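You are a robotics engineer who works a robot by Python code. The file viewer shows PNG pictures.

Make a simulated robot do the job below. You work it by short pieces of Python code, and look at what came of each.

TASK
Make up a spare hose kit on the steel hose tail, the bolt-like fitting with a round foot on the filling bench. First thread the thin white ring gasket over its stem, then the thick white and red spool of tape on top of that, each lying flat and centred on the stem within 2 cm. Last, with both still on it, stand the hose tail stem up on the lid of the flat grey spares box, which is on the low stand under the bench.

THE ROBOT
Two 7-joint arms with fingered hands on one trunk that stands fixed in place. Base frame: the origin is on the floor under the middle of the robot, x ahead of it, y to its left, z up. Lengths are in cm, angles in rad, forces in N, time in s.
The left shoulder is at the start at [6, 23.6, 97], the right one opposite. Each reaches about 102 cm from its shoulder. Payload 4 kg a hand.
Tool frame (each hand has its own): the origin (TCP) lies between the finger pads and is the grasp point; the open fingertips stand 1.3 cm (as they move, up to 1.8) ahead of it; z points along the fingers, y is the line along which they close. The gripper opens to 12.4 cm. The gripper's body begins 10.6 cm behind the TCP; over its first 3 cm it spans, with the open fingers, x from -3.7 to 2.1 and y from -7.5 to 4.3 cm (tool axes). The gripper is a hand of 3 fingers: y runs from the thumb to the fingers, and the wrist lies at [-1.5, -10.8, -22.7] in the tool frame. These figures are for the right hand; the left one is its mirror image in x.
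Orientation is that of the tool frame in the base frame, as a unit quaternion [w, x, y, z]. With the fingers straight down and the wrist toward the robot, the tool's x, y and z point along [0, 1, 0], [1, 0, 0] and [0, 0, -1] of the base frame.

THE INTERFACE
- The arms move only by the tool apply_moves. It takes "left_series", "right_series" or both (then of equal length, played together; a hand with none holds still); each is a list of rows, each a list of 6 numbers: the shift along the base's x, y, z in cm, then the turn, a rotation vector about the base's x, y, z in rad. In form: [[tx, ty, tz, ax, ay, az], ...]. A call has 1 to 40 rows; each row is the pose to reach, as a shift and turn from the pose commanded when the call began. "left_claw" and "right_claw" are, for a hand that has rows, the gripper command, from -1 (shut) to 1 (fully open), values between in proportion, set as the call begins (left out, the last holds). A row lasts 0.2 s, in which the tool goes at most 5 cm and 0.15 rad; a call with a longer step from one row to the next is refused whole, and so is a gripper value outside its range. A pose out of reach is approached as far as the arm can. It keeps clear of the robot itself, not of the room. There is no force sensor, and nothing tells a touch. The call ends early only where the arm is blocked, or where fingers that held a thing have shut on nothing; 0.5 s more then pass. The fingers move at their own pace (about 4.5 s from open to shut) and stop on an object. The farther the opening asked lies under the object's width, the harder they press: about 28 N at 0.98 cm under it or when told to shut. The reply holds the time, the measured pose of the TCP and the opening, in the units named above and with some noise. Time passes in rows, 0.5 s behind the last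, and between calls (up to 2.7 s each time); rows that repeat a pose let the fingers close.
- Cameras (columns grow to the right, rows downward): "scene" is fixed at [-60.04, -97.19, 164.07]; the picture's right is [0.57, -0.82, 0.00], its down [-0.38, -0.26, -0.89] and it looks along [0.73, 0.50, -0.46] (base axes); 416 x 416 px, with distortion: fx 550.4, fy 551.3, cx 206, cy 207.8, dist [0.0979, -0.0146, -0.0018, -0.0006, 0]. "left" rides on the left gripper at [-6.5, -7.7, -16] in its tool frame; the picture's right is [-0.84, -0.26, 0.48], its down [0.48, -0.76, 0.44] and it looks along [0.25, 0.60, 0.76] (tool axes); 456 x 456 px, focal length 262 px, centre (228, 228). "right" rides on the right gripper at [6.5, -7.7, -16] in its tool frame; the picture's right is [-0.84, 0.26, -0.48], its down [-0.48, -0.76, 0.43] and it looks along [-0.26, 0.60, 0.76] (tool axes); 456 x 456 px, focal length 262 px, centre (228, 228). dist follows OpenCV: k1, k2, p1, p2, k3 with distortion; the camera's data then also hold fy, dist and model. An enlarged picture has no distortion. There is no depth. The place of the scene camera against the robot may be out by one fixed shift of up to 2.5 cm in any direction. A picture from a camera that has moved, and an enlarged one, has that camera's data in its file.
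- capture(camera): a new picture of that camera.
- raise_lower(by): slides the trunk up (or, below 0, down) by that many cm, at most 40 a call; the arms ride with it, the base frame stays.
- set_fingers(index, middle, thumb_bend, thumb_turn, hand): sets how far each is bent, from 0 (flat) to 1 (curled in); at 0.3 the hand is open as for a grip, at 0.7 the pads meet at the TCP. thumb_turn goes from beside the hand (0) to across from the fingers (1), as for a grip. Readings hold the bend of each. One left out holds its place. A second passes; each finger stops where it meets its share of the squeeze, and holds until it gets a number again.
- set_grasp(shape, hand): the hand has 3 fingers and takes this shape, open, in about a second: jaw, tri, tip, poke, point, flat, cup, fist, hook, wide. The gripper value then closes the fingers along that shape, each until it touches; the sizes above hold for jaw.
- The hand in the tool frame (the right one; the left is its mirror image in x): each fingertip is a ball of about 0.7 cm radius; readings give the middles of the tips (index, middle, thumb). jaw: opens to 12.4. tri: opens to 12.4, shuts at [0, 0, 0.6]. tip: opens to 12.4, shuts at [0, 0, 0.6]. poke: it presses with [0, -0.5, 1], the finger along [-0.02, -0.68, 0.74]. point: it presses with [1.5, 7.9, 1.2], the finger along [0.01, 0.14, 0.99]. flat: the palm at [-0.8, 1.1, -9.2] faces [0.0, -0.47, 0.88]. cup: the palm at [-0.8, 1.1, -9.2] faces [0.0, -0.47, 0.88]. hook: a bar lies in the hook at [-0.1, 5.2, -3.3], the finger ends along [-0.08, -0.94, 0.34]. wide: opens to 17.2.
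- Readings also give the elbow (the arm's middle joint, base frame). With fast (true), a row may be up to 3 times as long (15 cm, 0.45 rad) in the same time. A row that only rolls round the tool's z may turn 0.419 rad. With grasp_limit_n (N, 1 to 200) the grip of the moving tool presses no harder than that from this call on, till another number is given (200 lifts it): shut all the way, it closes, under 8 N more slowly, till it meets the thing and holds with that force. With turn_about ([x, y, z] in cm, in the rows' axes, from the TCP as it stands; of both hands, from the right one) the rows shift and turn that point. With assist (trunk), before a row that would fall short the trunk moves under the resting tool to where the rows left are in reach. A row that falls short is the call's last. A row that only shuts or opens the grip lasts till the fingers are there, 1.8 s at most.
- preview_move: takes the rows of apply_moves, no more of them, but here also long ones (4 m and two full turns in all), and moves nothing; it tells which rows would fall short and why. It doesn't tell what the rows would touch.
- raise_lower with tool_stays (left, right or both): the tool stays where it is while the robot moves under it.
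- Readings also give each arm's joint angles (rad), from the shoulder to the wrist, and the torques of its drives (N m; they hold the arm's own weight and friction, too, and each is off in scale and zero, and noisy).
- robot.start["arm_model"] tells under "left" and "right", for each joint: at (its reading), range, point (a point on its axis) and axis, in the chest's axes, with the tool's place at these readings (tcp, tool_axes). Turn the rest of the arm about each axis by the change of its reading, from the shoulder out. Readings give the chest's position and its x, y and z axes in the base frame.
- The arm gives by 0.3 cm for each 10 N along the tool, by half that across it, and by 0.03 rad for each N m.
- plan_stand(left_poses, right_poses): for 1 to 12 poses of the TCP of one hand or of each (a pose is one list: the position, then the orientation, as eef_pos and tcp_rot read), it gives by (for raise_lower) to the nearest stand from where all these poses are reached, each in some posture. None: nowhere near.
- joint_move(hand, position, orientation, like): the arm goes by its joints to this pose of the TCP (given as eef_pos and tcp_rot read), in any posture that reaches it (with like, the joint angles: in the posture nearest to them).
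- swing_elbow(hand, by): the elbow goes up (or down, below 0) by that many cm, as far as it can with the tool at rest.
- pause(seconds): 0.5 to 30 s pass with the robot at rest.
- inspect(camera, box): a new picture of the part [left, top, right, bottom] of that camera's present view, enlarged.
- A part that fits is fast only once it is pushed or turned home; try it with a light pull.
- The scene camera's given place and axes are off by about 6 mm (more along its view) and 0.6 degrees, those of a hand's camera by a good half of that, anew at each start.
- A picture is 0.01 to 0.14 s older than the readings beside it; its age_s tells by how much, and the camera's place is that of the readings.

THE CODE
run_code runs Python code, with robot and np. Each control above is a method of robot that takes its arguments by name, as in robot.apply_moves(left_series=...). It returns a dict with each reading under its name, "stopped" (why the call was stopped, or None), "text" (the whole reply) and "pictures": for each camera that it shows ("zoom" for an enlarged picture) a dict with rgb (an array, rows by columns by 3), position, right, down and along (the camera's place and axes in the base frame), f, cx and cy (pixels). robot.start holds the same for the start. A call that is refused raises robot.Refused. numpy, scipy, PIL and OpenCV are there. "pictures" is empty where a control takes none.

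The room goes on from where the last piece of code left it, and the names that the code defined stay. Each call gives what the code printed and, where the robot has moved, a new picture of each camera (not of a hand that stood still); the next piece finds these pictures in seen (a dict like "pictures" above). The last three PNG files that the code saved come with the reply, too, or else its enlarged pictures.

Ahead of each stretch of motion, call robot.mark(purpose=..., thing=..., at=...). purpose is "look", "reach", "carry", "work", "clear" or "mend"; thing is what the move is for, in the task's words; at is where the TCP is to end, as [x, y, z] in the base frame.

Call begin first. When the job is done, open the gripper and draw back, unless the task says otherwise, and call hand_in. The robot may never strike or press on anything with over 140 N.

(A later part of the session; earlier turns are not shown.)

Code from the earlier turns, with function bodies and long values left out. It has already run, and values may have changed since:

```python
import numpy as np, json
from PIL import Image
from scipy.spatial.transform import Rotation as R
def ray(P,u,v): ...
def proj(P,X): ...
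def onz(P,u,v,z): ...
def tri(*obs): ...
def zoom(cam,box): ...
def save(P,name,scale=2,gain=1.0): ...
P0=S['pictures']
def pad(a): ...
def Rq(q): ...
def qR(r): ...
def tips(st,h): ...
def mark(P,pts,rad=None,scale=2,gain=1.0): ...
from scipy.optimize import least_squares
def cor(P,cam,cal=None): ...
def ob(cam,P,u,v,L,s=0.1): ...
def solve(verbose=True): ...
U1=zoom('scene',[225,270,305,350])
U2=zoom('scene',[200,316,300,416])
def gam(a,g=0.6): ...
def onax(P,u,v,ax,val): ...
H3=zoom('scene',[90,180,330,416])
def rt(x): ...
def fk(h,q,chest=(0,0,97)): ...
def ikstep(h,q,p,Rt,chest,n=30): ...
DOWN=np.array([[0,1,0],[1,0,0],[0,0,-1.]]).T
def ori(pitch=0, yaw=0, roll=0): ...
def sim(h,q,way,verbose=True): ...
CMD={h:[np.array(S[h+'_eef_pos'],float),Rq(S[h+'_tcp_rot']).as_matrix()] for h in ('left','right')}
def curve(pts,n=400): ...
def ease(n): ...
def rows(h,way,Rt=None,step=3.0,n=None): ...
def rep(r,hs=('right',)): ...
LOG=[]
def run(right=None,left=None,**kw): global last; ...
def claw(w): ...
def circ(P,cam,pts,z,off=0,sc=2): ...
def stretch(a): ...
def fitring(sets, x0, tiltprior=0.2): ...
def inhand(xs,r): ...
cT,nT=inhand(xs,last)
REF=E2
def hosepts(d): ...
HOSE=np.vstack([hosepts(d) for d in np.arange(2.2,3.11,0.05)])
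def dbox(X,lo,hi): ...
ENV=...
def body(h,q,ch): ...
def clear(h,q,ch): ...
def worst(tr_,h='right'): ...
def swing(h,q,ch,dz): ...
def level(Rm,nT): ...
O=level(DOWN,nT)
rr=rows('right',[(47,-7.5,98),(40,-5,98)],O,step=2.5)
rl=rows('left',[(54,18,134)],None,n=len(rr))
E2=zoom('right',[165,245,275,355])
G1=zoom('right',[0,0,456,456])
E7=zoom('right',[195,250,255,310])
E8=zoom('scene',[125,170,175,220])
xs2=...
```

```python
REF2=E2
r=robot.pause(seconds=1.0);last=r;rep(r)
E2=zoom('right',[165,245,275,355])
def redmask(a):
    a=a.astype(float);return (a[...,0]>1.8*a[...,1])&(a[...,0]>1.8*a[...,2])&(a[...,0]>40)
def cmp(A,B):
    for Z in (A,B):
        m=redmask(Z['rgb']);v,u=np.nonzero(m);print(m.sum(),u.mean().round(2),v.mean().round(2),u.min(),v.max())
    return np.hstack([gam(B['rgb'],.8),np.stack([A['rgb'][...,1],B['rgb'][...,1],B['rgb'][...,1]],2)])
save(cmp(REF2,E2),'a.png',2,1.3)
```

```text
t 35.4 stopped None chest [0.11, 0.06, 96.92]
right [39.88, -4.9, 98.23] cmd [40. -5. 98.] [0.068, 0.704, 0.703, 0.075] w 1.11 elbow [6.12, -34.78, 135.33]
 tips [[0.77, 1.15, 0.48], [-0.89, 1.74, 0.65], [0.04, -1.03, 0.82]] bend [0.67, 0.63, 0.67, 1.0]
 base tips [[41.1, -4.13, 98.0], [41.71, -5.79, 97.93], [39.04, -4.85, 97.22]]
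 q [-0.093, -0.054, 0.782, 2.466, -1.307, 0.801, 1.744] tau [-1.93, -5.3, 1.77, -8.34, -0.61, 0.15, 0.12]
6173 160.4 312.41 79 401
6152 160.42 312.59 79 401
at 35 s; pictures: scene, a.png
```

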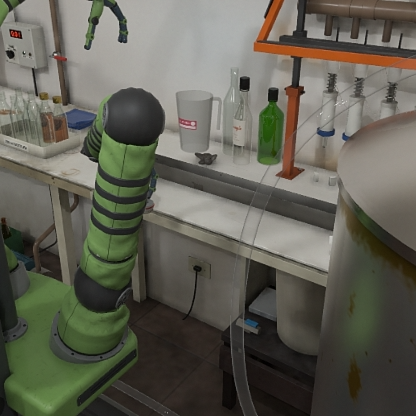

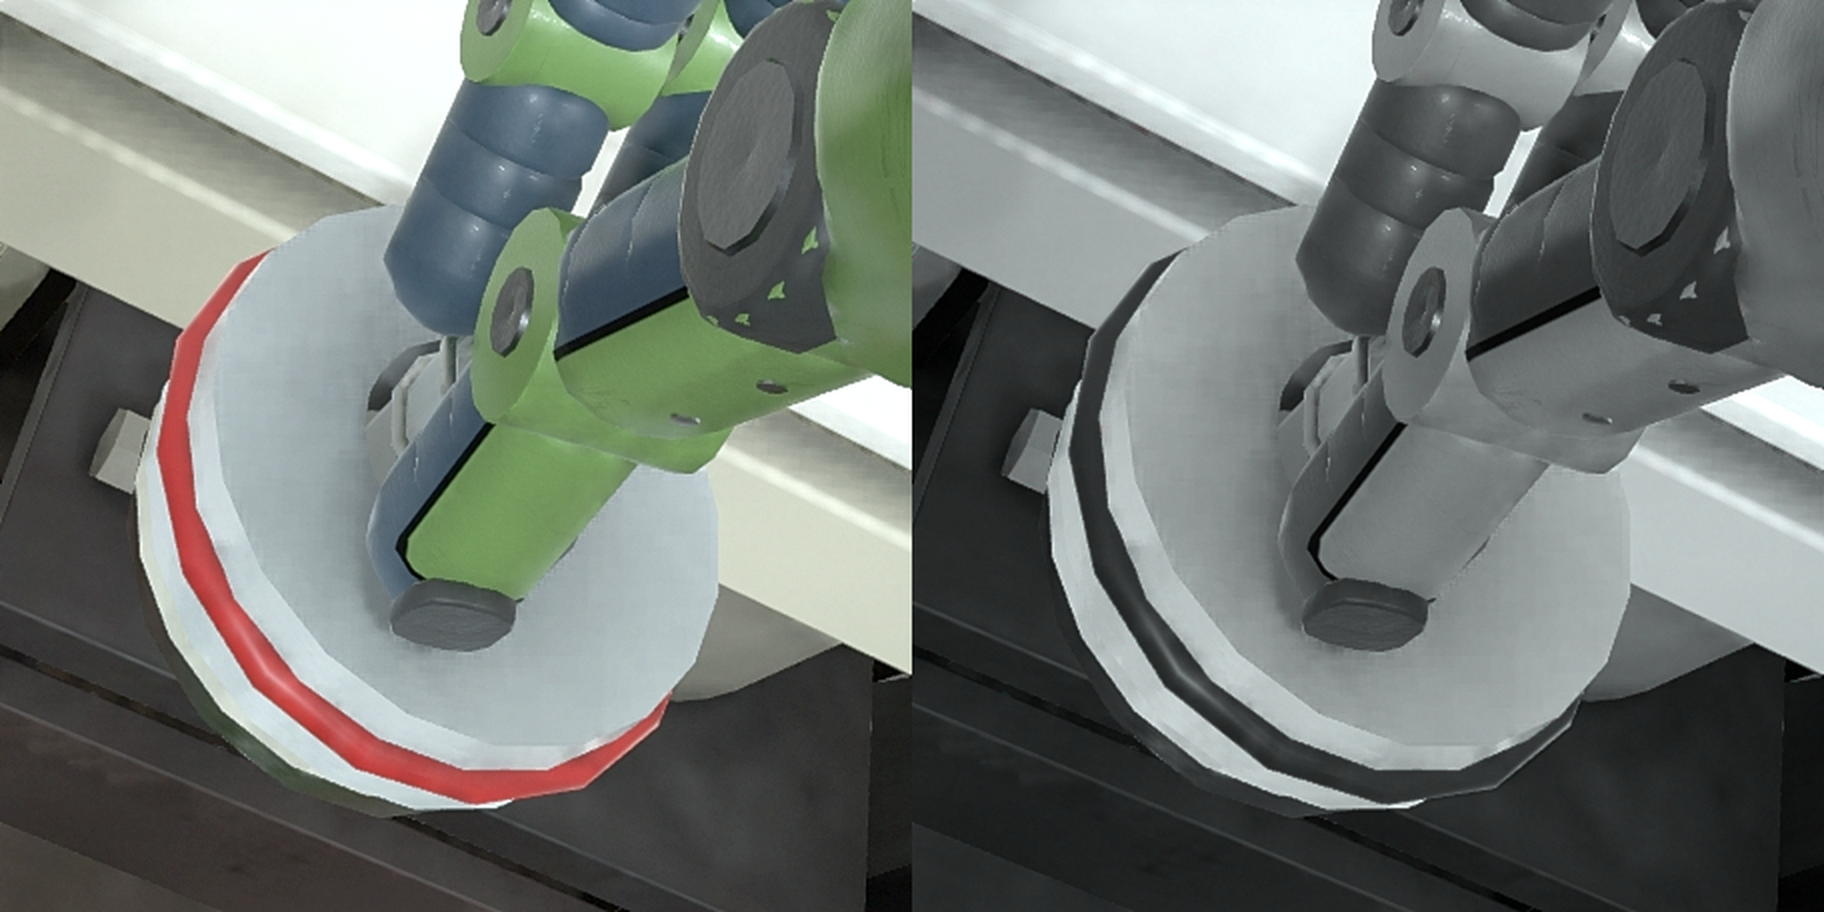

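```python
c0=np.array(last['chest position'])
r=robot.raise_lower(by=-33);last=r;LOG.append(r)
for h in CMD: CMD[h][0]=CMD[h][0]+[0,0,r['chest position'][2]-c0[2]]
rep(r,('right','left'));print(r['text'][-260:])
E2=zoom('right',[165,245,275,355]);save(cmp(REF2,E2),'a.png',1,1.3)
G2=zoom('right',[0,0,456,456]);save(gam(G2['rgb']),'b.png',2)
G3=zoom('right',[165,110,285,230]);save(gam(G3['rgb']),'c.png',2)
```

```text
t 40.0 stopped None chest [0.12, -0.04, 63.89]
right [39.87, -4.97, 65.19] cmd [40.   -5.   64.97] [0.068, 0.704, 0.703, 0.076] w 1.12 elbow [6.32, -34.61, 102.35]
 tips [[0.81, 1.22, 0.43], [-0.88, 1.62, 0.52], [0.04, -1.03, 0.82]] bend [0.67, 0.63, 0.67, 1.0]
 base tips [[41.15, -4.16, 65.03], [41.56, -5.85, 65.0], [39.03, -4.92, 64.18]]
 q [-0.07, -0.054, 0.805, 2.466, -1.307, 0.799, 1.744] tau [-1.99, -4.82, 1.52, -8.08, -0.68, 0.08, 0.16]
left [53.95, 17.86, 101.12] cmd [ 54.    18.   100.97] [-0.001, 0.708, 0.707, -0.001] w 12.38 elbow [15.53, 31.15, 102.25]
 tips [[-0.77, 6.89, 0.53], [0.91, 6.97, 0.48], [-0.03, -6.92, 0.18]] bend [0.3, 0.3, 0.3, 0.98]
 base tips [[60.84, 17.08, 100.57], [60.92, 18.76, 100.62], [47.03, 17.84, 100.96]]
 q [-0.539, 0.18, 0.058, 1.042, -0.609, 1.503, 0.384] tau [-4.07, -11.8, 2.22, -7.84, -0.31, -0.68, 0.23]

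right_joint torques: [-1.99, -4.82, 1.52, -8.08, -0.68, 0.08, 0.16]
right_elbow: [6.32, -34.61, 102.35]
trunk travel left (down, up): [-0.3, 58.7]
chest position: [0.12, -0.04, 63.89]
chest axes: [[1.0, 0.0, -0.001], [0.0, 1.0, -0.0001], [0.001, 0.0001, 1.0]]
6173 160.4 312.41 79 401
6322 160.84 311.41 78 402
at 40 s; pictures: scene, right, left, a.png, b.png, c.png
```

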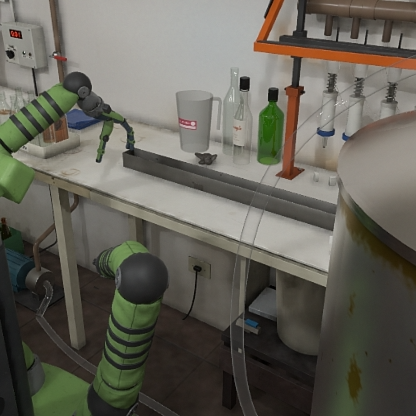

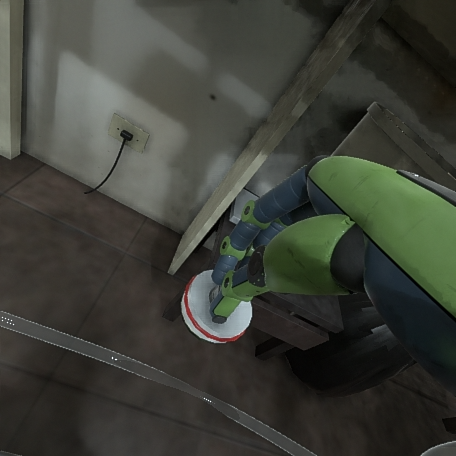

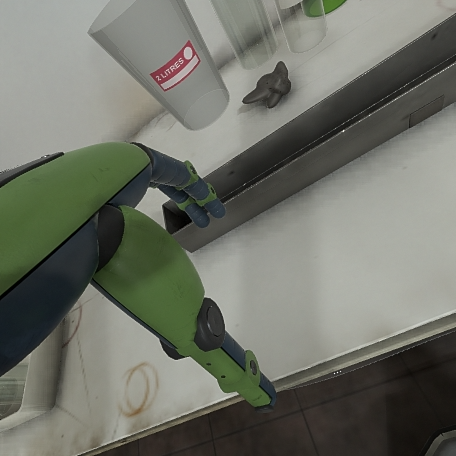

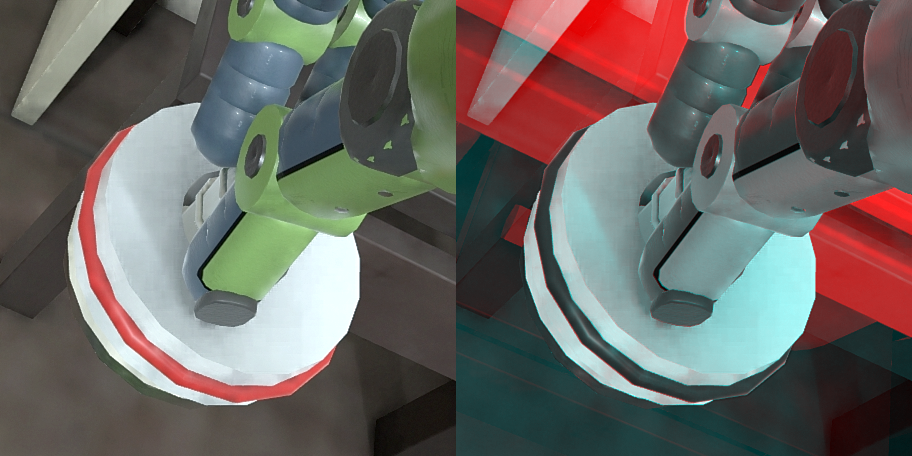

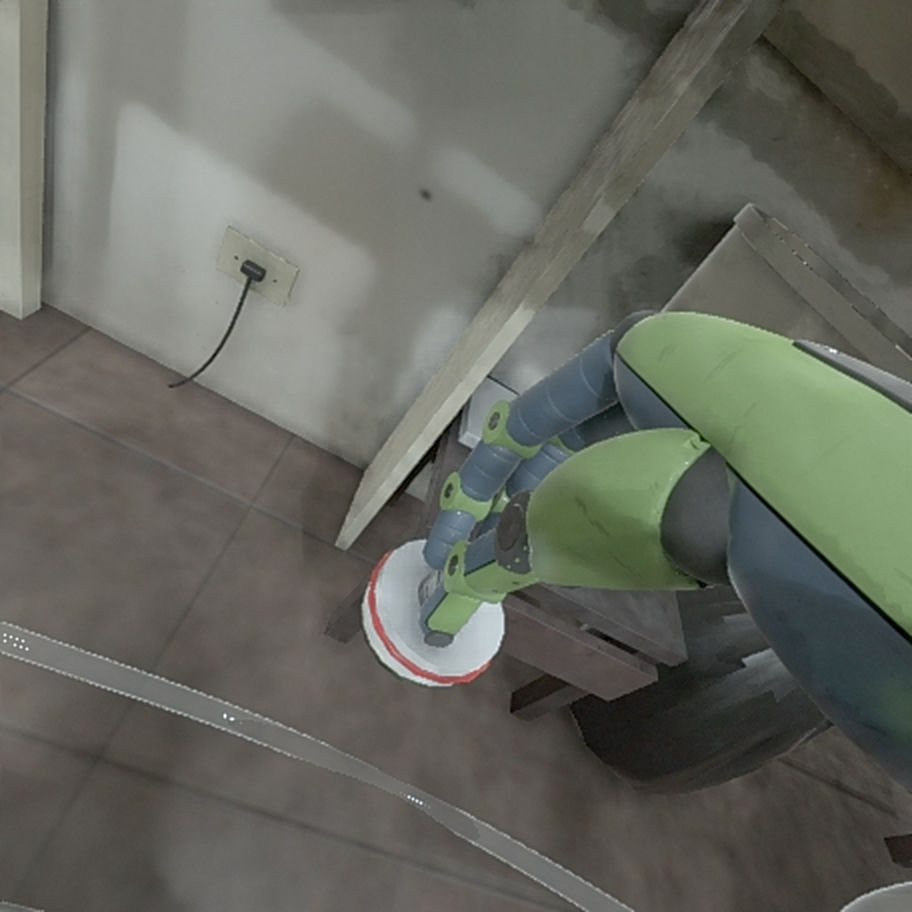

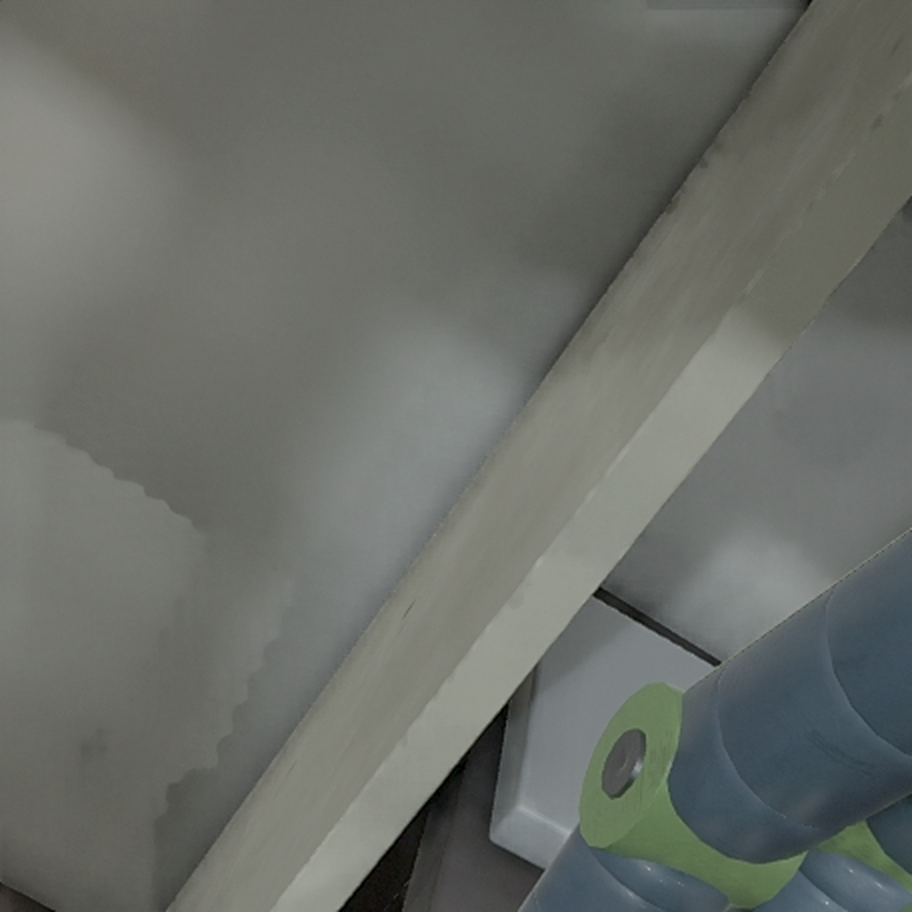

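```python
g2=cor(G2,'right');g3=cor(G3,'right');g1=cor(G1,'right');u1=cor(U1,'scene');u2=cor(U2,'scene')
X,e=tri((g3,515/2,806/2),(u1,247/2,383/2));print('box top corner',X,e);zb=X[2]
print('box bottom corner',tri((g3,491/2,838/2),(u1,246/2,427/2)))
for p in [(247,383),(531,487),(434,177)]: print('box top',onz(u1,p[0]/2,p[1]/2,zb))
print('far edge',onz(g3,600/2,597/2,zb),onz(g3,715/2,666/2,zb))
print('panel foot',onz(g2,335/2,545/2,0),onz(g2,345/2,550/2,0),onz(g2,363/2,470/2,0),onz(g1,280/2,617/2,0),onz(g1,289/2,621/2,0))
def vert(*obs):
    A=[];b=[]
    for P,u,v in obs:
        o,d=ray(P,u/2,v/2);n=np.array([-d[1],d[0]]);n/=np.linalg.norm(n);A.append(n);b.append(n@o[:2])
    return np.linalg.lstsq(np.array(A),np.array(b),rcond=None)[0]
print('panel front right',vert((g3,598,588),(u1,207,300)),'front left',vert((g3,540,560),(u1,150,300)))
print('stand corner',tri((g1,318/2,632/2),(u2,178/2,152/2)),'leg',tri((g2,325/2,633/2),(u2,184/2,742/2)))
print('stand right corner',onz(g2,686/2,655/2,zb-2),onz(g1,538/2,718/2,zb-2))
for x in (85,90,95): print('bucket rim left',onax(g2,748/2,205/2,0,x),onax(g2,665/2,310/2,0,x))
circ(U1,'scene',[(541,630),(555,685),(600,745),(650,788),(720,828)],zb-2)
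circ(H3,'scene',[(650,540),(665,568),(700,594),(745,609),(785,615)],zb-2)
```

```text
box top corner [ 84.407 -15.398  37.245] [0.009495068124940323, 0.009495068124952747]
box bottom corner (array([ 84.36 , -15.491,  35.391]), [0.05783217573788963, 0.0578321757378798])
box top [ 84.392 -15.404  37.245]
box top [ 85.105 -26.577  37.245]
box top [ 99.289 -14.753  37.245]
far edge [ 99.746 -17.124  37.245] [ 99.846 -23.009  37.245]
panel foot [ 84.881 -10.586   0.   ] [ 84.834 -12.602   0.   ] [104.39  -10.069   0.   ] [ 85.122 -10.524   0.   ] [ 85.091 -12.672   0.   ]
panel front right [ 85.433 -13.001] front left [ 85.142 -10.79 ]
stand corner (array([ 68.707, -13.247,  34.122]), [0.3238829905103081, 0.3238829905103054]) leg (array([ 69.172, -14.46 ,  -0.381]), [0.10921215038726556, 0.10921215038724223])
stand right corner [ 68.496 -54.695  35.245] [ 69.222 -54.742  35.245]
bucket rim left [ 85.    -22.267  76.633] [ 85.    -23.87   64.856]
bucket rim left [ 90.    -24.439  76.352] [ 90.    -26.185  63.519]
bucket rim left [ 95.   -26.61  76.07] [ 95.    -28.501  62.183]
circle [ 86.831 -39.11   35.245] d 22.85 rms 0.029
circle [ 87.287 -39.313  35.245] d 23.81 rms 0.095
at 40 s; pictures: none, as the robot has not moved
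```

```python
ENV['panel']=((84.9,-13,0),(105,-10.5,84))
def clear(h,q,ch):
    X,r=body(h,q,ch);rb=np.interp(X[:,2]+0.5*r,[35,63,72,74,77],[11.8,13.1,13.6,14.7,14.7])
    o=dict(bench=(dbox(X,(48.3,-200,84),(105,200,90))-r).min(),hose=(np.linalg.norm(X[:,None]-HOSE[None],axis=2).min(1)-r-1.6).min(),
      bucket=(np.linalg.norm(X[:,:2]-[87,-39.2],axis=1)-rb-r).min())
    for k in ('panel','valve','stand'):o[k]=(dbox(X,*ENV[k])-r).min()
    return o
def simrows(rw,q=None,base=None):
    q=np.array(last['right_joint angles']) if q is None else q;p0,R0=CMD['right'] if base is None else base;ch=tuple(last['chest position']);out=[]
    for w in rw:
        q,e=ikstep('right',q,p0+w[:3],R.from_rotvec(w[3:]).as_matrix()@R0,ch);out.append((q,ch))
    print('q',q.round(2),'elbow',fk('right',q,ch)[2][3].round(1),'max q4 %.2f'%max(o[0][3] for o in out),worst(out));return out
for end,dz in (((55,-5,46),-15),((57,-5,46),-17),((57,-5,46),-21),((58,-6,47),-18)):
    print(end,dz)
    t1=simrows(rows('right',[(46,-5,51),end],None,step=2.5))
    t2=swing('right',t1[-1][0],(0,0,63.9),dz);print(fk('right',t2[-1][0],(0,0,64))[2][3],worst(t2))
    t3=sim('right',t2[-1][0],[((70,-15,49.5),O,63.9),((79,-19.5,49),O,63.9),((90.5,-20.2,44),O,63.9),((90.5,-20.2,41.6),O,63.9)]);print(worst(t3))
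```

```text
(55, -5, 46) -15
q [ 0.03  0.66  0.55  2.33 -2.19  0.98  2.22] elbow [ 32.9 -32.6  92.1] max q4 2.52 {'bench': 5.4, 'hose': 4.4, 'bucket': 30.5, 'panel': 26.2, 'valve': 15.0, 'stand': 12.4}
[ 38.651 -42.476  76.847] {'bench': 4.1, 'hose': 4.3, 'bucket': 26.2, 'panel': 26.4, 'valve': 15.1, 'stand': 12.5}
[ 70.  -15.   49.5] 63.9 q [ 0.66  0.98  1.15  1.95 -2.16  1.05  1.45] elb [ 35.  -47.5  77.2] wr [ 54.8 -16.8  69.4] err 0.000
[ 79.  -19.5  49. ] 63.9 q [ 0.62  1.06  1.1   1.64 -2.08  0.91  1.21] elb [ 36.8 -46.4  74.7] wr [ 63.8 -21.3  68.9] err 0.000
[ 90.5 -20.2  44. ] 63.9 q [ 0.44  1.29  1.04  1.12 -1.99  0.77  0.9 ] elb [ 42.4 -39.2  68.2] wr [ 75.3 -22.   63.9] err 0.000
[ 90.5 -20.2  41.6] 63.9 q [ 0.44  1.31  1.02  1.11 -2.02  0.75  0.92] elb [ 42.6 -39.1  66.9] wr [ 75.3 -22.   61.5] err 0.000
{'bench': 4.4, 'hose': 0.6, 'bucket': 0.9, 'panel': 2.8, 'valve': 2.0, 'stand': 0.6}
(57, -5, 46) -17
q [ 0.04  0.67  0.54  2.27 -2.19  0.95  2.18] elbow [ 33.4 -32.7  91.5] max q4 2.51 {'bench': 4.4, 'hose': 4.3, 'bucket': 29.2, 'panel': 24.3, 'valve': 13.3, 'stand': 11.1}
[ 39.199 -43.091  74.244] {'bench': 3.4, 'hose': 4.5, 'bucket': 25.1, 'panel': 24.4, 'valve': 13.5, 'stand': 11.2}
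[ 70.  -15.   49.5] 63.9 q [ 0.69  1.04  1.21  1.95 -2.18  1.11  1.41] elb [ 35.3 -48.2  75. ] wr [ 54.8 -16.8  69.4] err 0.000
[ 79.  -19.5  49. ] 63.9 q [ 0.65  1.11  1.17  1.64 -2.11  0.96  1.17] elb [ 37.  -47.   72.8] wr [ 63.8 -21.3  68.9] err 0.000
[ 90.5 -20.2  44. ] 63.9 q [ 0.45  1.32  1.1   1.12 -2.03  0.81  0.87] elb [ 42.4 -39.4  67. ] wr [ 75.3 -22.   63.9] err 0.000
[ 90.5 -20.2  41.6] 63.9 q [ 0.46  1.35  1.09  1.11 -2.06  0.78  0.9 ] elb [ 42.5 -39.4  65.7] wr [ 75.3 -22.   61.5] err 0.000
{'bench': 5.7, 'hose': 0.9, 'bucket': 0.9, 'panel': 2.8, 'valve': 2.0, 'stand': 0.6}
(57, -5, 46) -21
q [ 0.04  0.67  0.54  2.27 -2.19  0.95  2.18] elbow [ 33.4 -32.7  91.5] max q4 2.51 {'bench': 4.4, 'hose': 4.3, 'bucket': 29.2, 'panel': 24.3, 'valve': 13.3, 'stand': 11.1}
[ 39.754 -43.797  70.262] {'bench': 3.4, 'hose': 4.5, 'bucket': 25.0, 'panel': 24.4, 'valve': 13.5, 'stand': 11.2}
[ 70.  -15.   49.5] 63.9 q [ 0.72  1.14  1.31  1.95 -2.22  1.2   1.34] elb [ 35.9 -48.9  71.2] wr [ 54.8 -16.8  69.4] err 0.000
[ 79.  -19.5  49. ] 63.9 q [ 0.68  1.19  1.28  1.64 -2.16  1.04  1.11] elb [ 37.3 -47.6  69.6] wr [ 63.8 -21.3  68.9] err 0.000
[ 90.5 -20.2  44. ] 63.9 q [ 0.48  1.37  1.21  1.12 -2.1   0.87  0.83] elb [ 42.4 -39.7  65. ] wr [ 75.3 -22.   63.9] err 0.000
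[ 90.5 -20.2  41.6] 63.9 q [ 0.49  1.4   1.19  1.11 -2.13  0.84  0.85] elb [ 42.5 -39.6  63.7] wr [ 75.3 -22.   61.5] err 0.000
{'bench': 8.2, 'hose': 1.6, 'bucket': 0.9, 'panel': 2.8, 'valve': 2.0, 'stand': 0.6}
(58, -6, 47) -18
q [ 0.06  0.64  0.54  2.26 -2.17  0.91  2.14] elbow [ 32.6 -33.4  92.1] max q4 2.51 {'bench': 4.7, 'hose': 3.9, 'bucket': 27.8, 'panel': 23.1, 'valve': 12.1, 'stand': 10.6}
[ 38.587 -44.197  74.039] {'bench': 3.4, 'hose': 3.4, 'bucket': 25.0, 'panel': 23.2, 'valve': 12.2, 'stand': 10.7}
[ 70.  -15.   49.5] 63.9 q [ 0.7   1.07  1.24  1.95 -2.19  1.13  1.39] elb [ 35.5 -48.4  74.1] wr [ 54.8 -16.8  69.4] err 0.000
[ 79.  -19.5  49. ] 63.9 q [ 0.66  1.13  1.2   1.64 -2.12  0.98  1.16] elb [ 37.1 -47.2  72.1] wr [ 63.8 -21.3  68.9] err 0.000
[ 90.5 -20.2  44. ] 63.9 q [ 0.46  1.33  1.13  1.12 -2.05  0.82  0.86] elb [ 42.4 -39.5  66.5] wr [ 75.3 -22.   63.9] err 0.000
[ 90.5 -20.2  41.6] 63.9 q [ 0.47  1.36  1.11  1.11 -2.08  0.8   0.89] elb [ 42.5 -39.5  65.3] wr [ 75.3 -22.   61.5] err 0.000
{'bench': 6.3, 'hose': 1.0, 'bucket': 0.9, 'panel': 2.8, 'valve': 2.0, 'stand': 0.6}
at 40 s; pictures: none, as the robot has not moved
```

```python
robot.mark(purpose='carry',thing='steel hose tail with gasket and spool',at=[90.5,-20.2,41.6])
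rr=rows('right',[(46,-5,51),(55,-5,46.5)],None,step=2.5)
pv=robot.preview_move(right_series=rr);print(pv['text'])
assert 'every row is in reach' in pv['text']
r=run(right=rr)
print(clear('right',np.array(r['right_joint angles']),r['chest position']))
E2=zoom('right',[165,245,275,355]);cmp(REF2,E2)
G4=zoom('right',[0,0,456,456]);save(gam(G4['rgb']),'b.png',2)
u,v=proj(cor(P0['scene'],'scene'),np.array(r['right_eef_pos'])-[0,0,1])[0]
E1=zoom('scene',[u-22,v-22,u+22,v+22]);save(gam(E1['rgb']),'a.png',2);save(gam(E2['rgb'],.9),'c.png',2)
```

```text
every row is in reach
right fingertips at the last pose, as now bent (base frame): [[56.1, -4.3, 46.6], [56.6, -6.0, 46.6], [54.0, -5.0, 45.7]]
t 43.2 stopped None chest [0.16, -0.04, 63.89]
right [54.94, -5.05, 46.8] cmd [55.  -5.  46.5] [0.071, 0.704, 0.702, 0.077] w 1.12 elbow [32.2, -32.72, 92.56]
 tips [[0.81, 1.22, 0.43], [-0.88, 1.62, 0.52], [0.04, -1.03, 0.82]] bend [0.67, 0.63, 0.67, 1.0]
 base tips [[56.22, -4.24, 46.64], [56.63, -5.93, 46.62], [54.1, -5.0, 45.78]]
 q [0.035, 0.639, 0.565, 2.332, -2.173, 0.988, 2.21] tau [-6.4, -16.84, 5.61, -3.96, -0.67, 0.69, 0.15]
{'bench': np.float64(5.852446557820582), 'hose': np.float64(5.419055278504164), 'bucket': np.float64(30.607699561504145), 'panel': np.float64(26.391682667763277), 'valve': np.float64(15.192439245199886), 'stand': np.float64(12.896104402301333)}
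6173 160.4 312.41 79 401
6444 162.06 311.74 78 401
at 43 s; pictures: scene, right, b.png, a.png, c.png
```

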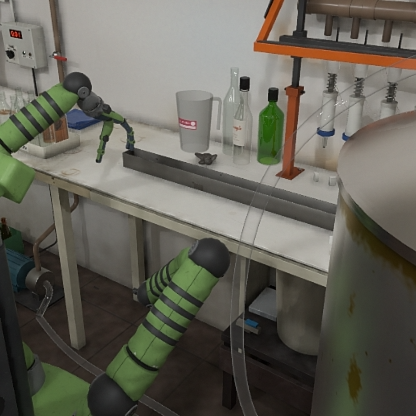

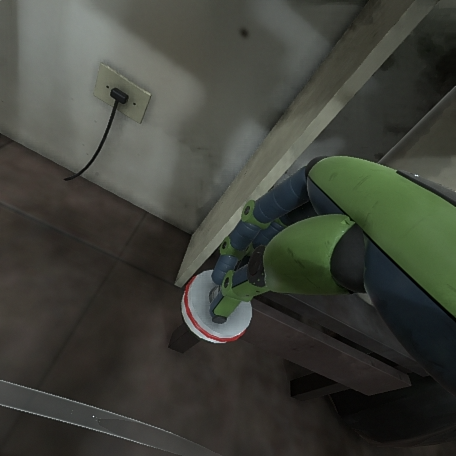

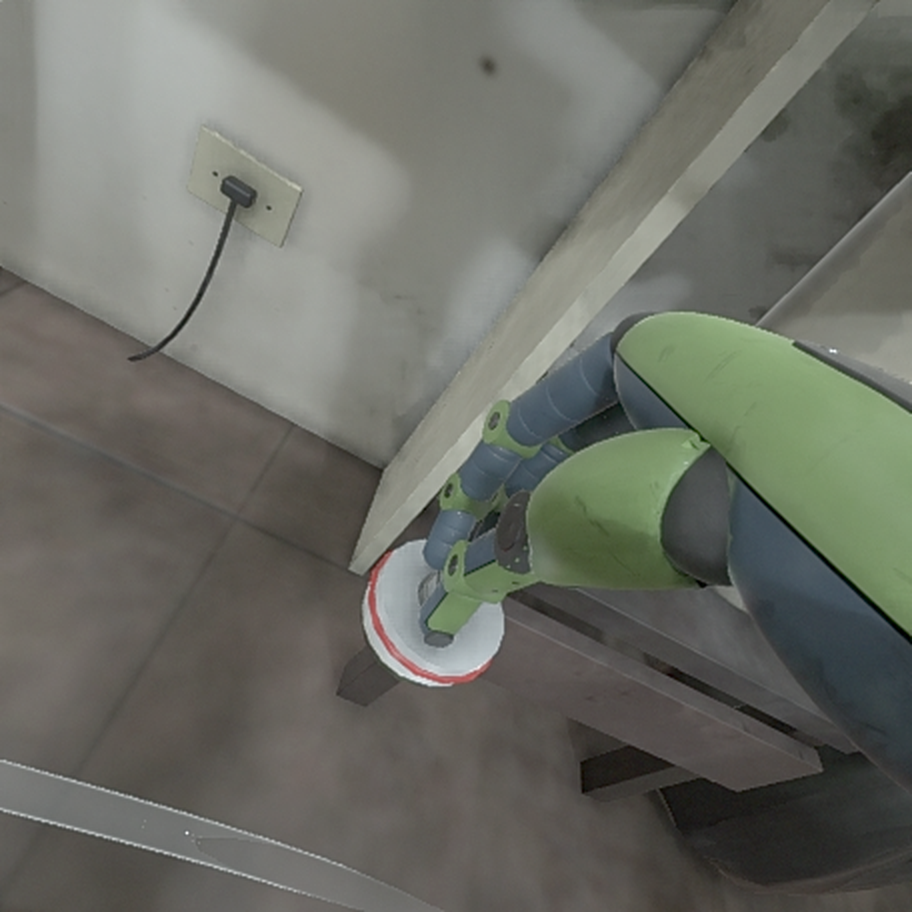

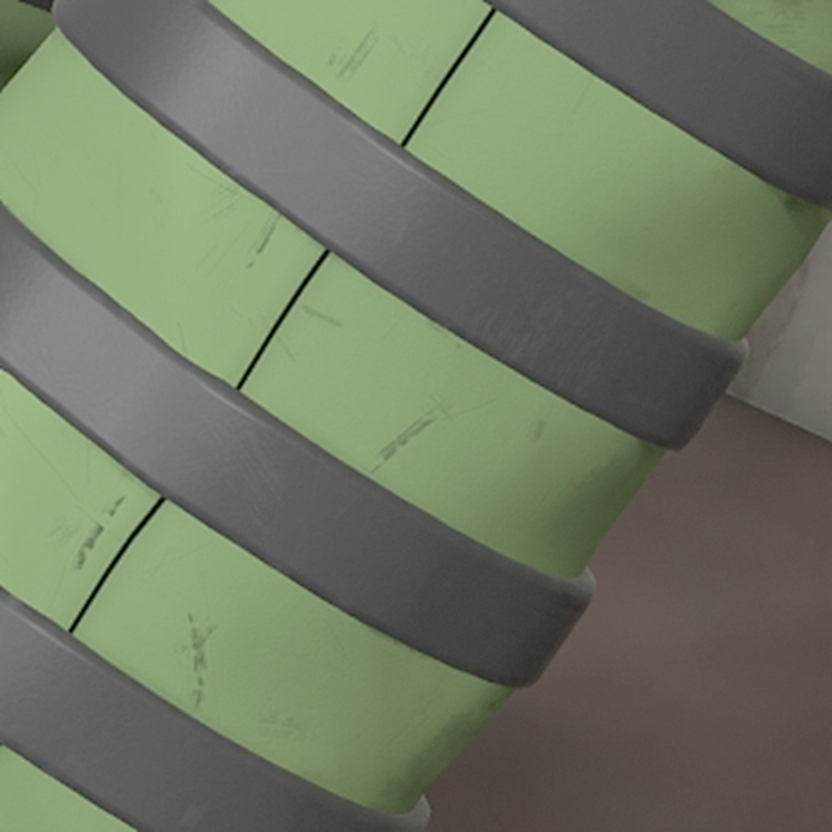

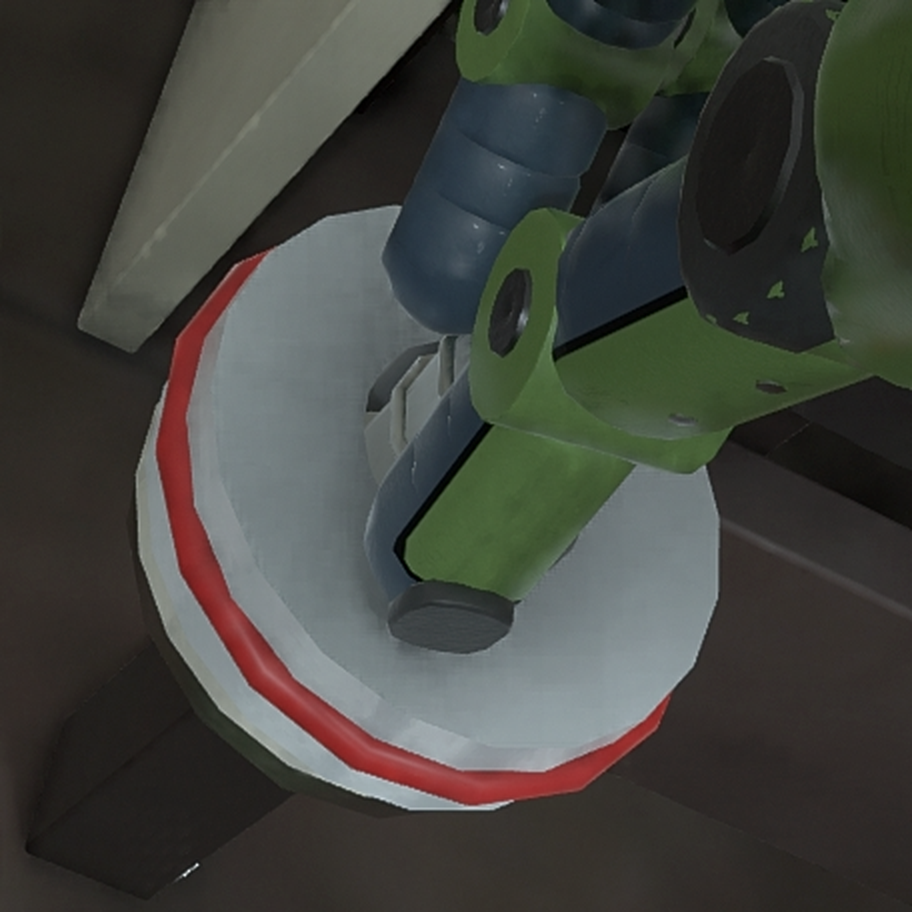

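```python
r=robot.swing_elbow(hand='right',by=-19);last=r;LOG.append(r);rep(r)
print(clear('right',np.array(r['right_joint angles']),r['chest position']))
E2=zoom('right',[165,245,275,355]);cmp(REF2,E2)
u,v=proj(cor(P0['scene'],'scene'),np.array(r['right_eef_pos'])-[0,0,1])[0]
E1=zoom('scene',[u-22,v-22,u+22,v+22]);save(gam(E1['rgb']),'a.png',2);save(gam(E2['rgb'],.9),'c.png',2)
save(gam(zoom('scene',[130,216,330,416])['rgb']),'b.png',2)
```

```text
t 45.0 stopped None chest [0.17, -0.06, 63.87]
right [54.8, -5.06, 46.77] cmd [55.  -5.  46.5] [0.07, 0.704, 0.702, 0.077] w 1.12 elbow [39.09, -43.42, 74.04]
 tips [[0.81, 1.22, 0.43], [-0.88, 1.62, 0.52], [0.04, -1.03, 0.82]] bend [0.67, 0.63, 0.67, 1.0]
 base tips [[56.08, -4.25, 46.61], [56.49, -5.94, 46.59], [53.96, -5.01, 45.76]]
 q [0.529, 1.115, 1.21, 2.332, -2.267, 1.497, 1.805] tau [-7.01, -17.8, 9.72, -1.6, -0.86, 0.27, 0.08]
{'bench': np.float64(8.071201642834893), 'hose': np.float64(5.468983425977569), 'bucket': np.float64(25.71816024483222), 'panel': np.float64(26.404277175155546), 'valve': np.float64(15.231826264419599), 'stand': np.float64(12.92721495782041)}
6173 160.4 312.41 79 401
6336 160.07 310.94 78 401
at 45 s; pictures: scene, a.png, c.png, b.png
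```

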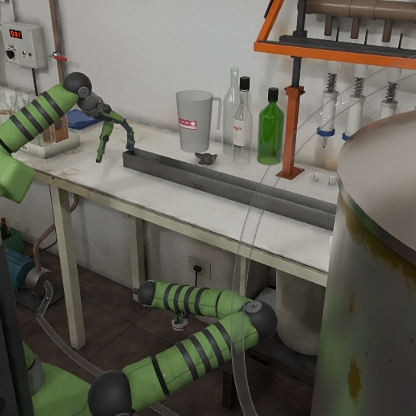

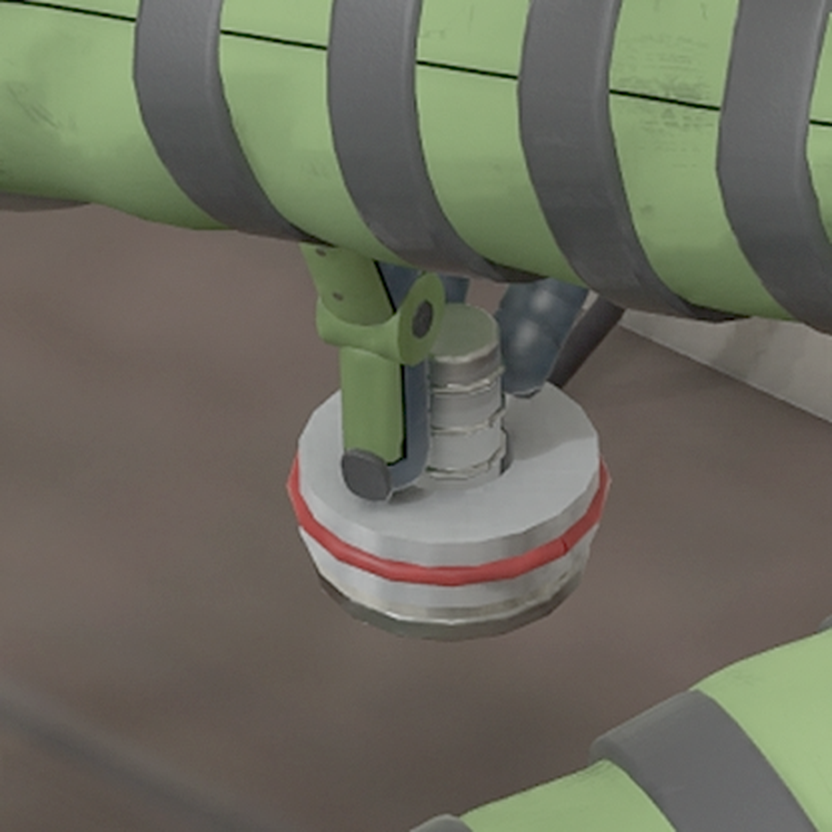

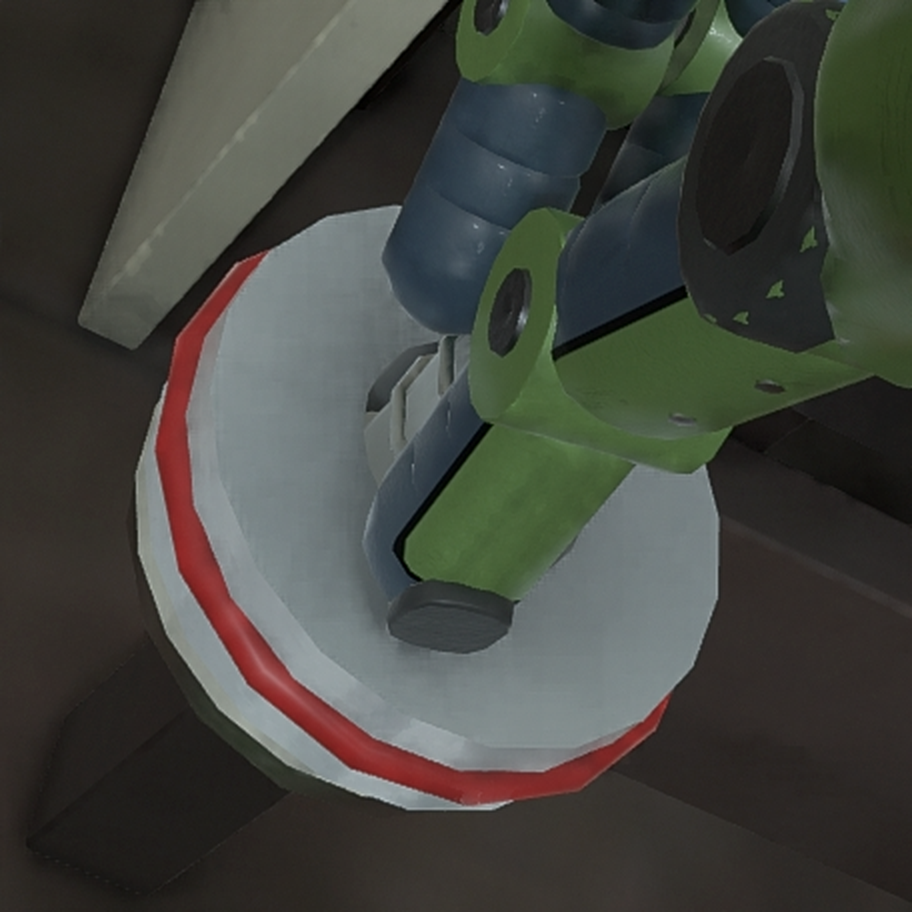

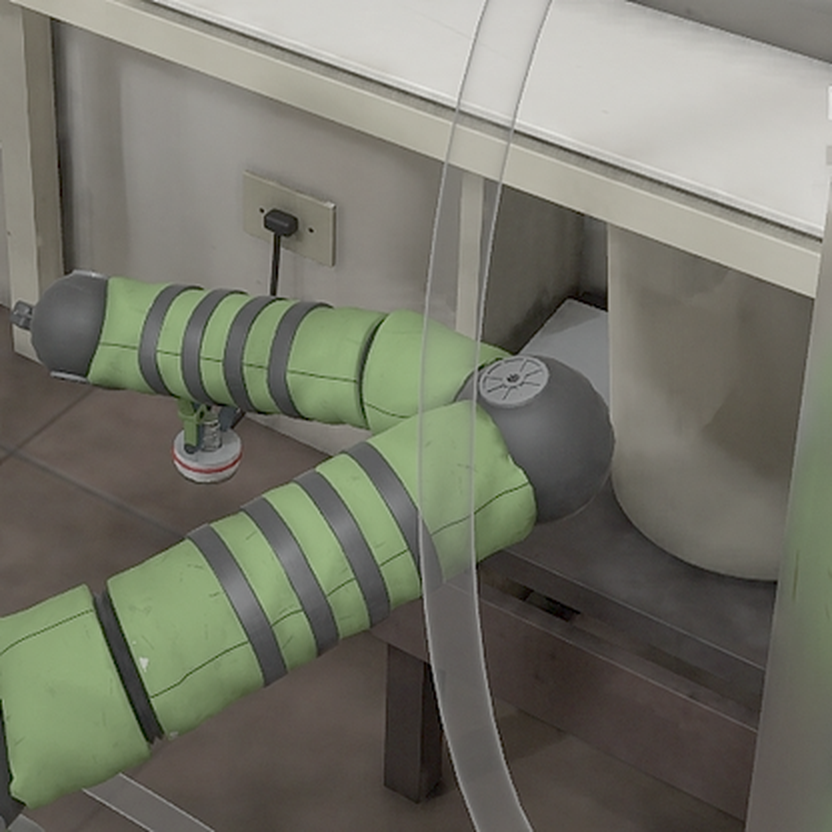

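```python
def fit2(hand,scn,x0):
    # scene gets its own small shift, so only its ellipse shape and the hand view count
    def res(x):
        n=np.array([x[3],x[4],1.]);n/=np.linalg.norm(n);out=list(x[5:8]*0.1)
        for k,sets in enumerate((hand,scn)):
            for P,cam,pts,rad,dz in sets:
                Q=cor(P,cam);c=x[:3]+n*dz+k*x[5:8]
                for u,v in pts:
                    o,d=ray(Q,u/2,v/2);X=o+d*((c-o)@n)/(d@n);out.append((np.linalg.norm(X-c)-rad)*(0.6 if k else 1))
        return np.array(out)
    s=least_squares(res,np.r_[x0,0,0,0,0,0]);print(s.x[:3],np.degrees(s.x[3:5]),s.x[5:],s.fun.std());return s.x[:5]
xs3=fit2([(E2,'right',[(326,217),(268,252),(228,315),(213,395),(222,486),(259,578),(324,657),(401,716),(490,746),(575,744),(648,716),(695,660),(718,590),(716,510),(398,206)],2.7,0),
          (E2,'right',[(163,392),(148,468),(158,555),(195,640),(254,718),(328,778),(410,808),(492,809)],2.7,-1.4)],
 [(E1,'scene',[(298,440),(312,411),(342,391),(549,382),(580,404),(598,432),(598,463),(582,494),(550,518),(508,535),(461,542),(410,538),(364,524),(328,500),(303,470)],2.7,0)],[55,-5,45])
cT,nT=inhand(xs3,last);print(cT,nT)
Rm=Rq(last['right_tcp_rot']).as_matrix()
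O2=level(Rm,nT)@Rm.T@CMD['right'][1]
print('turn',np.degrees(R.from_matrix(O2@CMD['right'][1].T).as_rotvec()),'foot bottom offset',level(Rm,nT)@(cT-2.4*nT))
rr=rows('right',[(67,-8,49.5),(73,-17.5,49.5),(79,-19.3,49)],O2,step=2.5)
t=simrows(rr);print((np.array(rr)[:,:3]+CMD['right'][0]).round(1).tolist())
print(robot.preview_move(right_series=rr)['text'])
print('valve top',[onax(u1,p[0]/2,p[1]/2,0,75.5) for p in [(225,522),(335,568)]])
```

```text
[55.381 -5.257 44.96 ] [2.826 0.803] [-0.044  0.011 -0.138] 0.020986888605902906
[-0.214  0.195  1.889] [ 0.024  0.255 -0.967]
turn [ 0.803 -2.824  0.   ] foot bottom offset [ 0.67  -0.172 -4.182]
q [ 0.68  1.13  1.2   1.69 -2.2   0.96  1.23] elbow [ 36.8 -47.9  71.8] max q4 2.31 {'bench': 6.5, 'hose': 1.4, 'bucket': 4.8, 'panel': 5.1, 'valve': 2.1, 'stand': 8.0}
[[55.6, -5.1, 46.6], [56.7, -5.5, 46.9], [58.5, -6.0, 47.4], [60.8, -6.7, 47.9], [63.0, -7.6, 48.4], [65.2, -8.7, 48.8], [67.3, -10.0, 49.2], [69.1, -11.6, 49.5], [70.6, -13.6, 49.5], [72.2, -15.4, 49.5], [74.1, -17.0, 49.4], [76.0, -18.1, 49.2], [77.4, -18.8, 49.1], [78.5, -19.1, 49.0], [79.0, -19.3, 49.0]]
every row is in reach
right fingertips at the last pose, as now bent (base frame): [[80.1, -18.6, 49.2], [80.6, -20.3, 49.2], [78.1, -19.3, 48.2]]
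valve top [array([ 75.5  , -19.76 ,  38.886]), array([ 75.5  , -24.113,  38.955])]
at 45 s; pictures: scene
```

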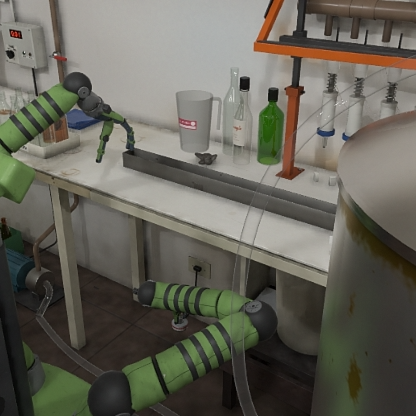

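```python
ENV['valve']=((71,-25.5,35),(78,-14,40))
rr=rows('right',[(68,-8,47.2),(74,-17.5,47.2),(80,-19.3,46.8)],O2,step=2.5)
t=simrows(rr)
r=run(right=rr)
print(clear('right',np.array(r['right_joint angles']),r['chest position']))
E2=zoom('right',[165,245,275,355]);cmp(REF2,E2)
G5=zoom('right',[0,0,456,456])
BOX=[[84.4,-15.4,37.25],[85.1,-26.58,37.25],[99.3,-14.75,37.25],[100,-25.9,37.25],[85.1,-12.9,60],[85.1,-12.9,50]]
Image.fromarray(gam(mark(cor(G5,'right'),BOX))).save('a.png')
save(gam(zoom('scene',[180,230,330,380])['rgb']),'b.png',2)
```

```text
q [ 0.66  1.16  1.16  1.66 -2.23  0.93  1.24] elbow [ 37.4 -47.4  70.7] max q4 2.31 {'bench': 7.8, 'hose': 2.2, 'bucket': 4.4, 'panel': 4.5, 'valve': 1.5, 'stand': 5.8}
t 48.6 stopped None chest [0.12, -0.02, 63.83]
right [79.77, -19.32, 47.14] cmd [ 80.  -19.3  46.8] [0.08, 0.702, 0.7, 0.1] w 1.15 elbow [36.85, -47.66, 71.32]
 tips [[0.81, 1.22, 0.43], [-0.88, 1.62, 0.52], [0.04, -1.03, 0.82]] bend [0.67, 0.63, 0.67, 1.0]
 base tips [[81.06, -18.51, 47.06], [81.47, -20.2, 47.02], [78.98, -19.25, 46.09]]
 q [0.67, 1.141, 1.161, 1.669, -2.225, 0.93, 1.25] tau [-8.97, -23.56, 11.37, -1.75, -0.72, -0.46, 0.13]
{'bench': np.float64(8.472978407207595), 'hose': np.float64(2.9297791098618426), 'bucket': np.float64(4.430396693474285), 'panel': np.float64(4.82831279773347), 'valve': np.float64(2.4706760561475747), 'stand': np.float64(6.443190322644746)}
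6173 160.4 312.41 79 401
6247 160.26 312.27 79 401
at 49 s; pictures: scene, right, a.png, b.png
```

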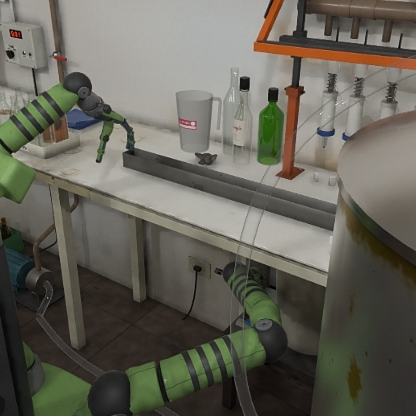

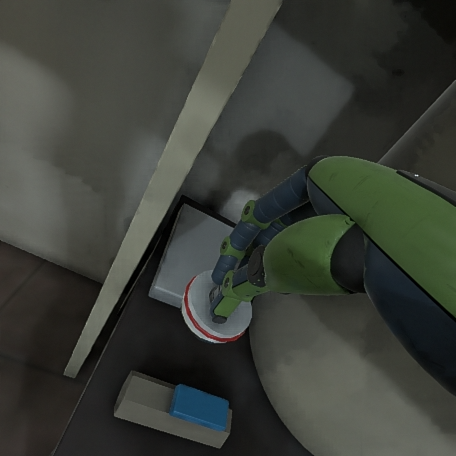

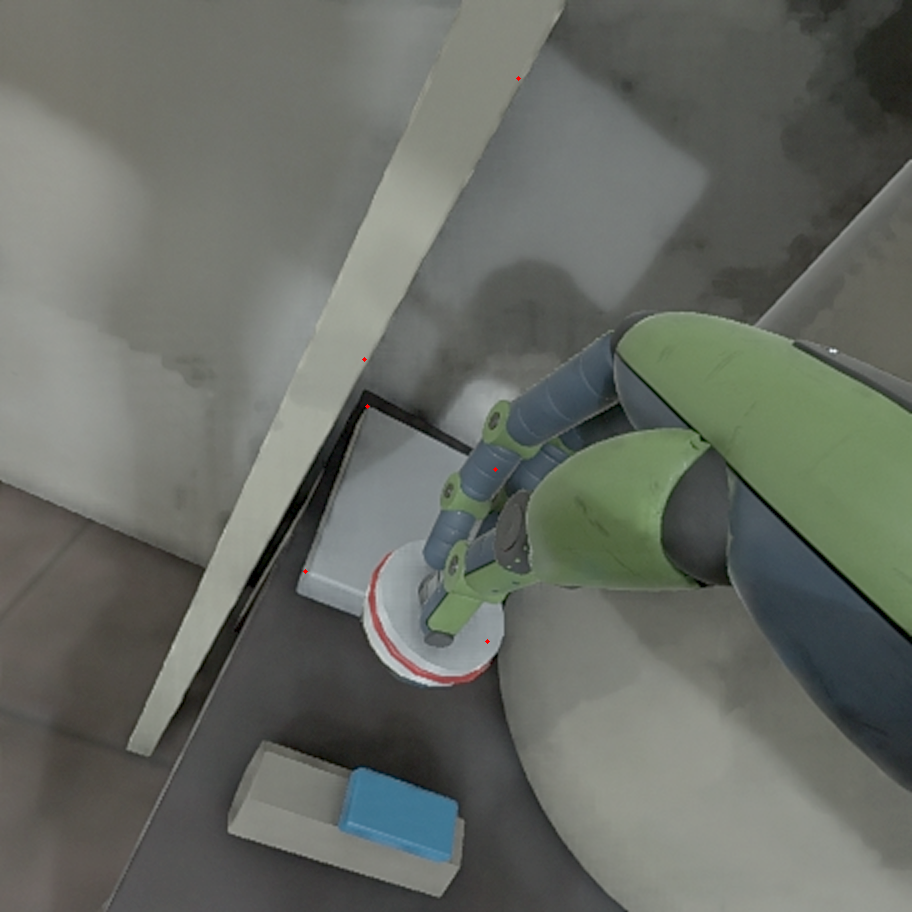

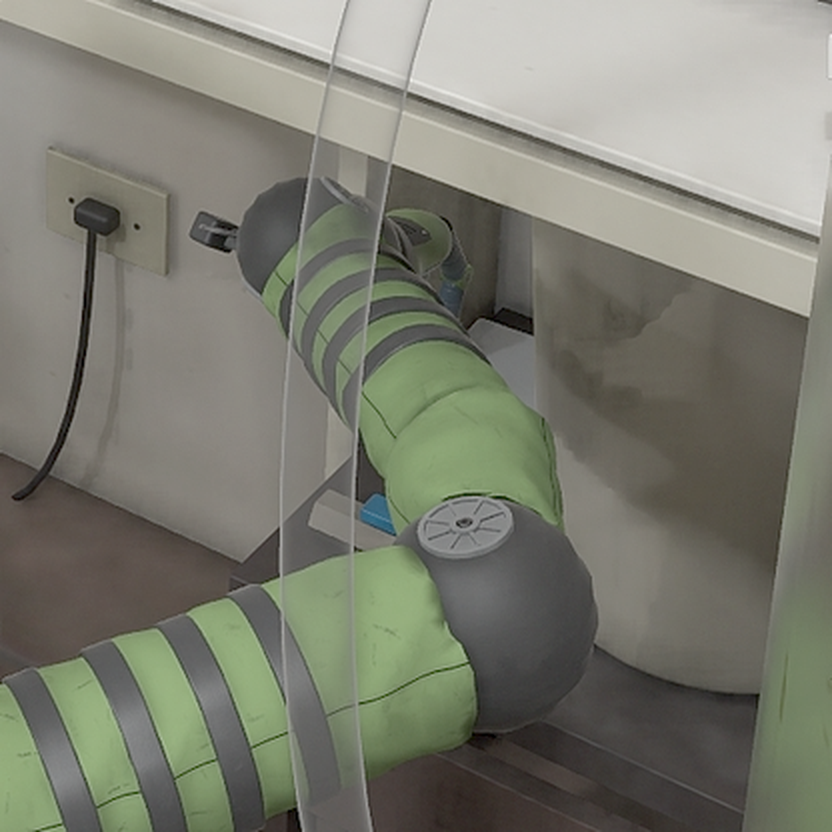

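```python
g5=cor(G5,'right');g4=cor(G4,'right')
def tang(P,u,v,c=np.array([87,-39.2])):
    o,d=ray(P,u/2,v/2);t=(c-o[:2])@d[:2]/(d[:2]@d[:2]);X=o+t*d;return X.round(1),round(float(np.linalg.norm(X[:2]-c)),2)
for P,u,v in [(g5,760,322),(g5,910,160),(g4,758,322),(g4,910,173),(g2,665,310),(g2,735,222),(g2,748,205),(u1,531,5),(u1,536,450)]: print(tang(P,u,v))
K1=zoom('right',[130,190,250,310]);save(gam(K1['rgb']),'a.png',2)
print(proj(cor(K1,'right'),BOX[:4])*2)
```

```text
(array([ 93.6, -28.5,  57.6]), 12.6)
(array([ 93.7, -27.7,  65.2]), 13.29)
(array([ 93.6, -28.5,  52.4]), 12.57)
(array([ 93.9, -27.5,  66.9]), 13.63)
(array([ 92.5, -27.3,  62.9]), 13.07)
(array([ 92.8, -26. ,  74.3]), 14.46)
(array([ 92.9, -25.7,  76.2]), 14.73)
(array([ 81.1, -27.1,  60. ]), 13.48)
(array([ 81.8, -28.2,  41.8]), 12.15)
[[172.684 726.541]
 [863.886 990.168]
 [407.183 100.573]
 [891.94  340.083]]
at 49 s; pictures: a.png
```

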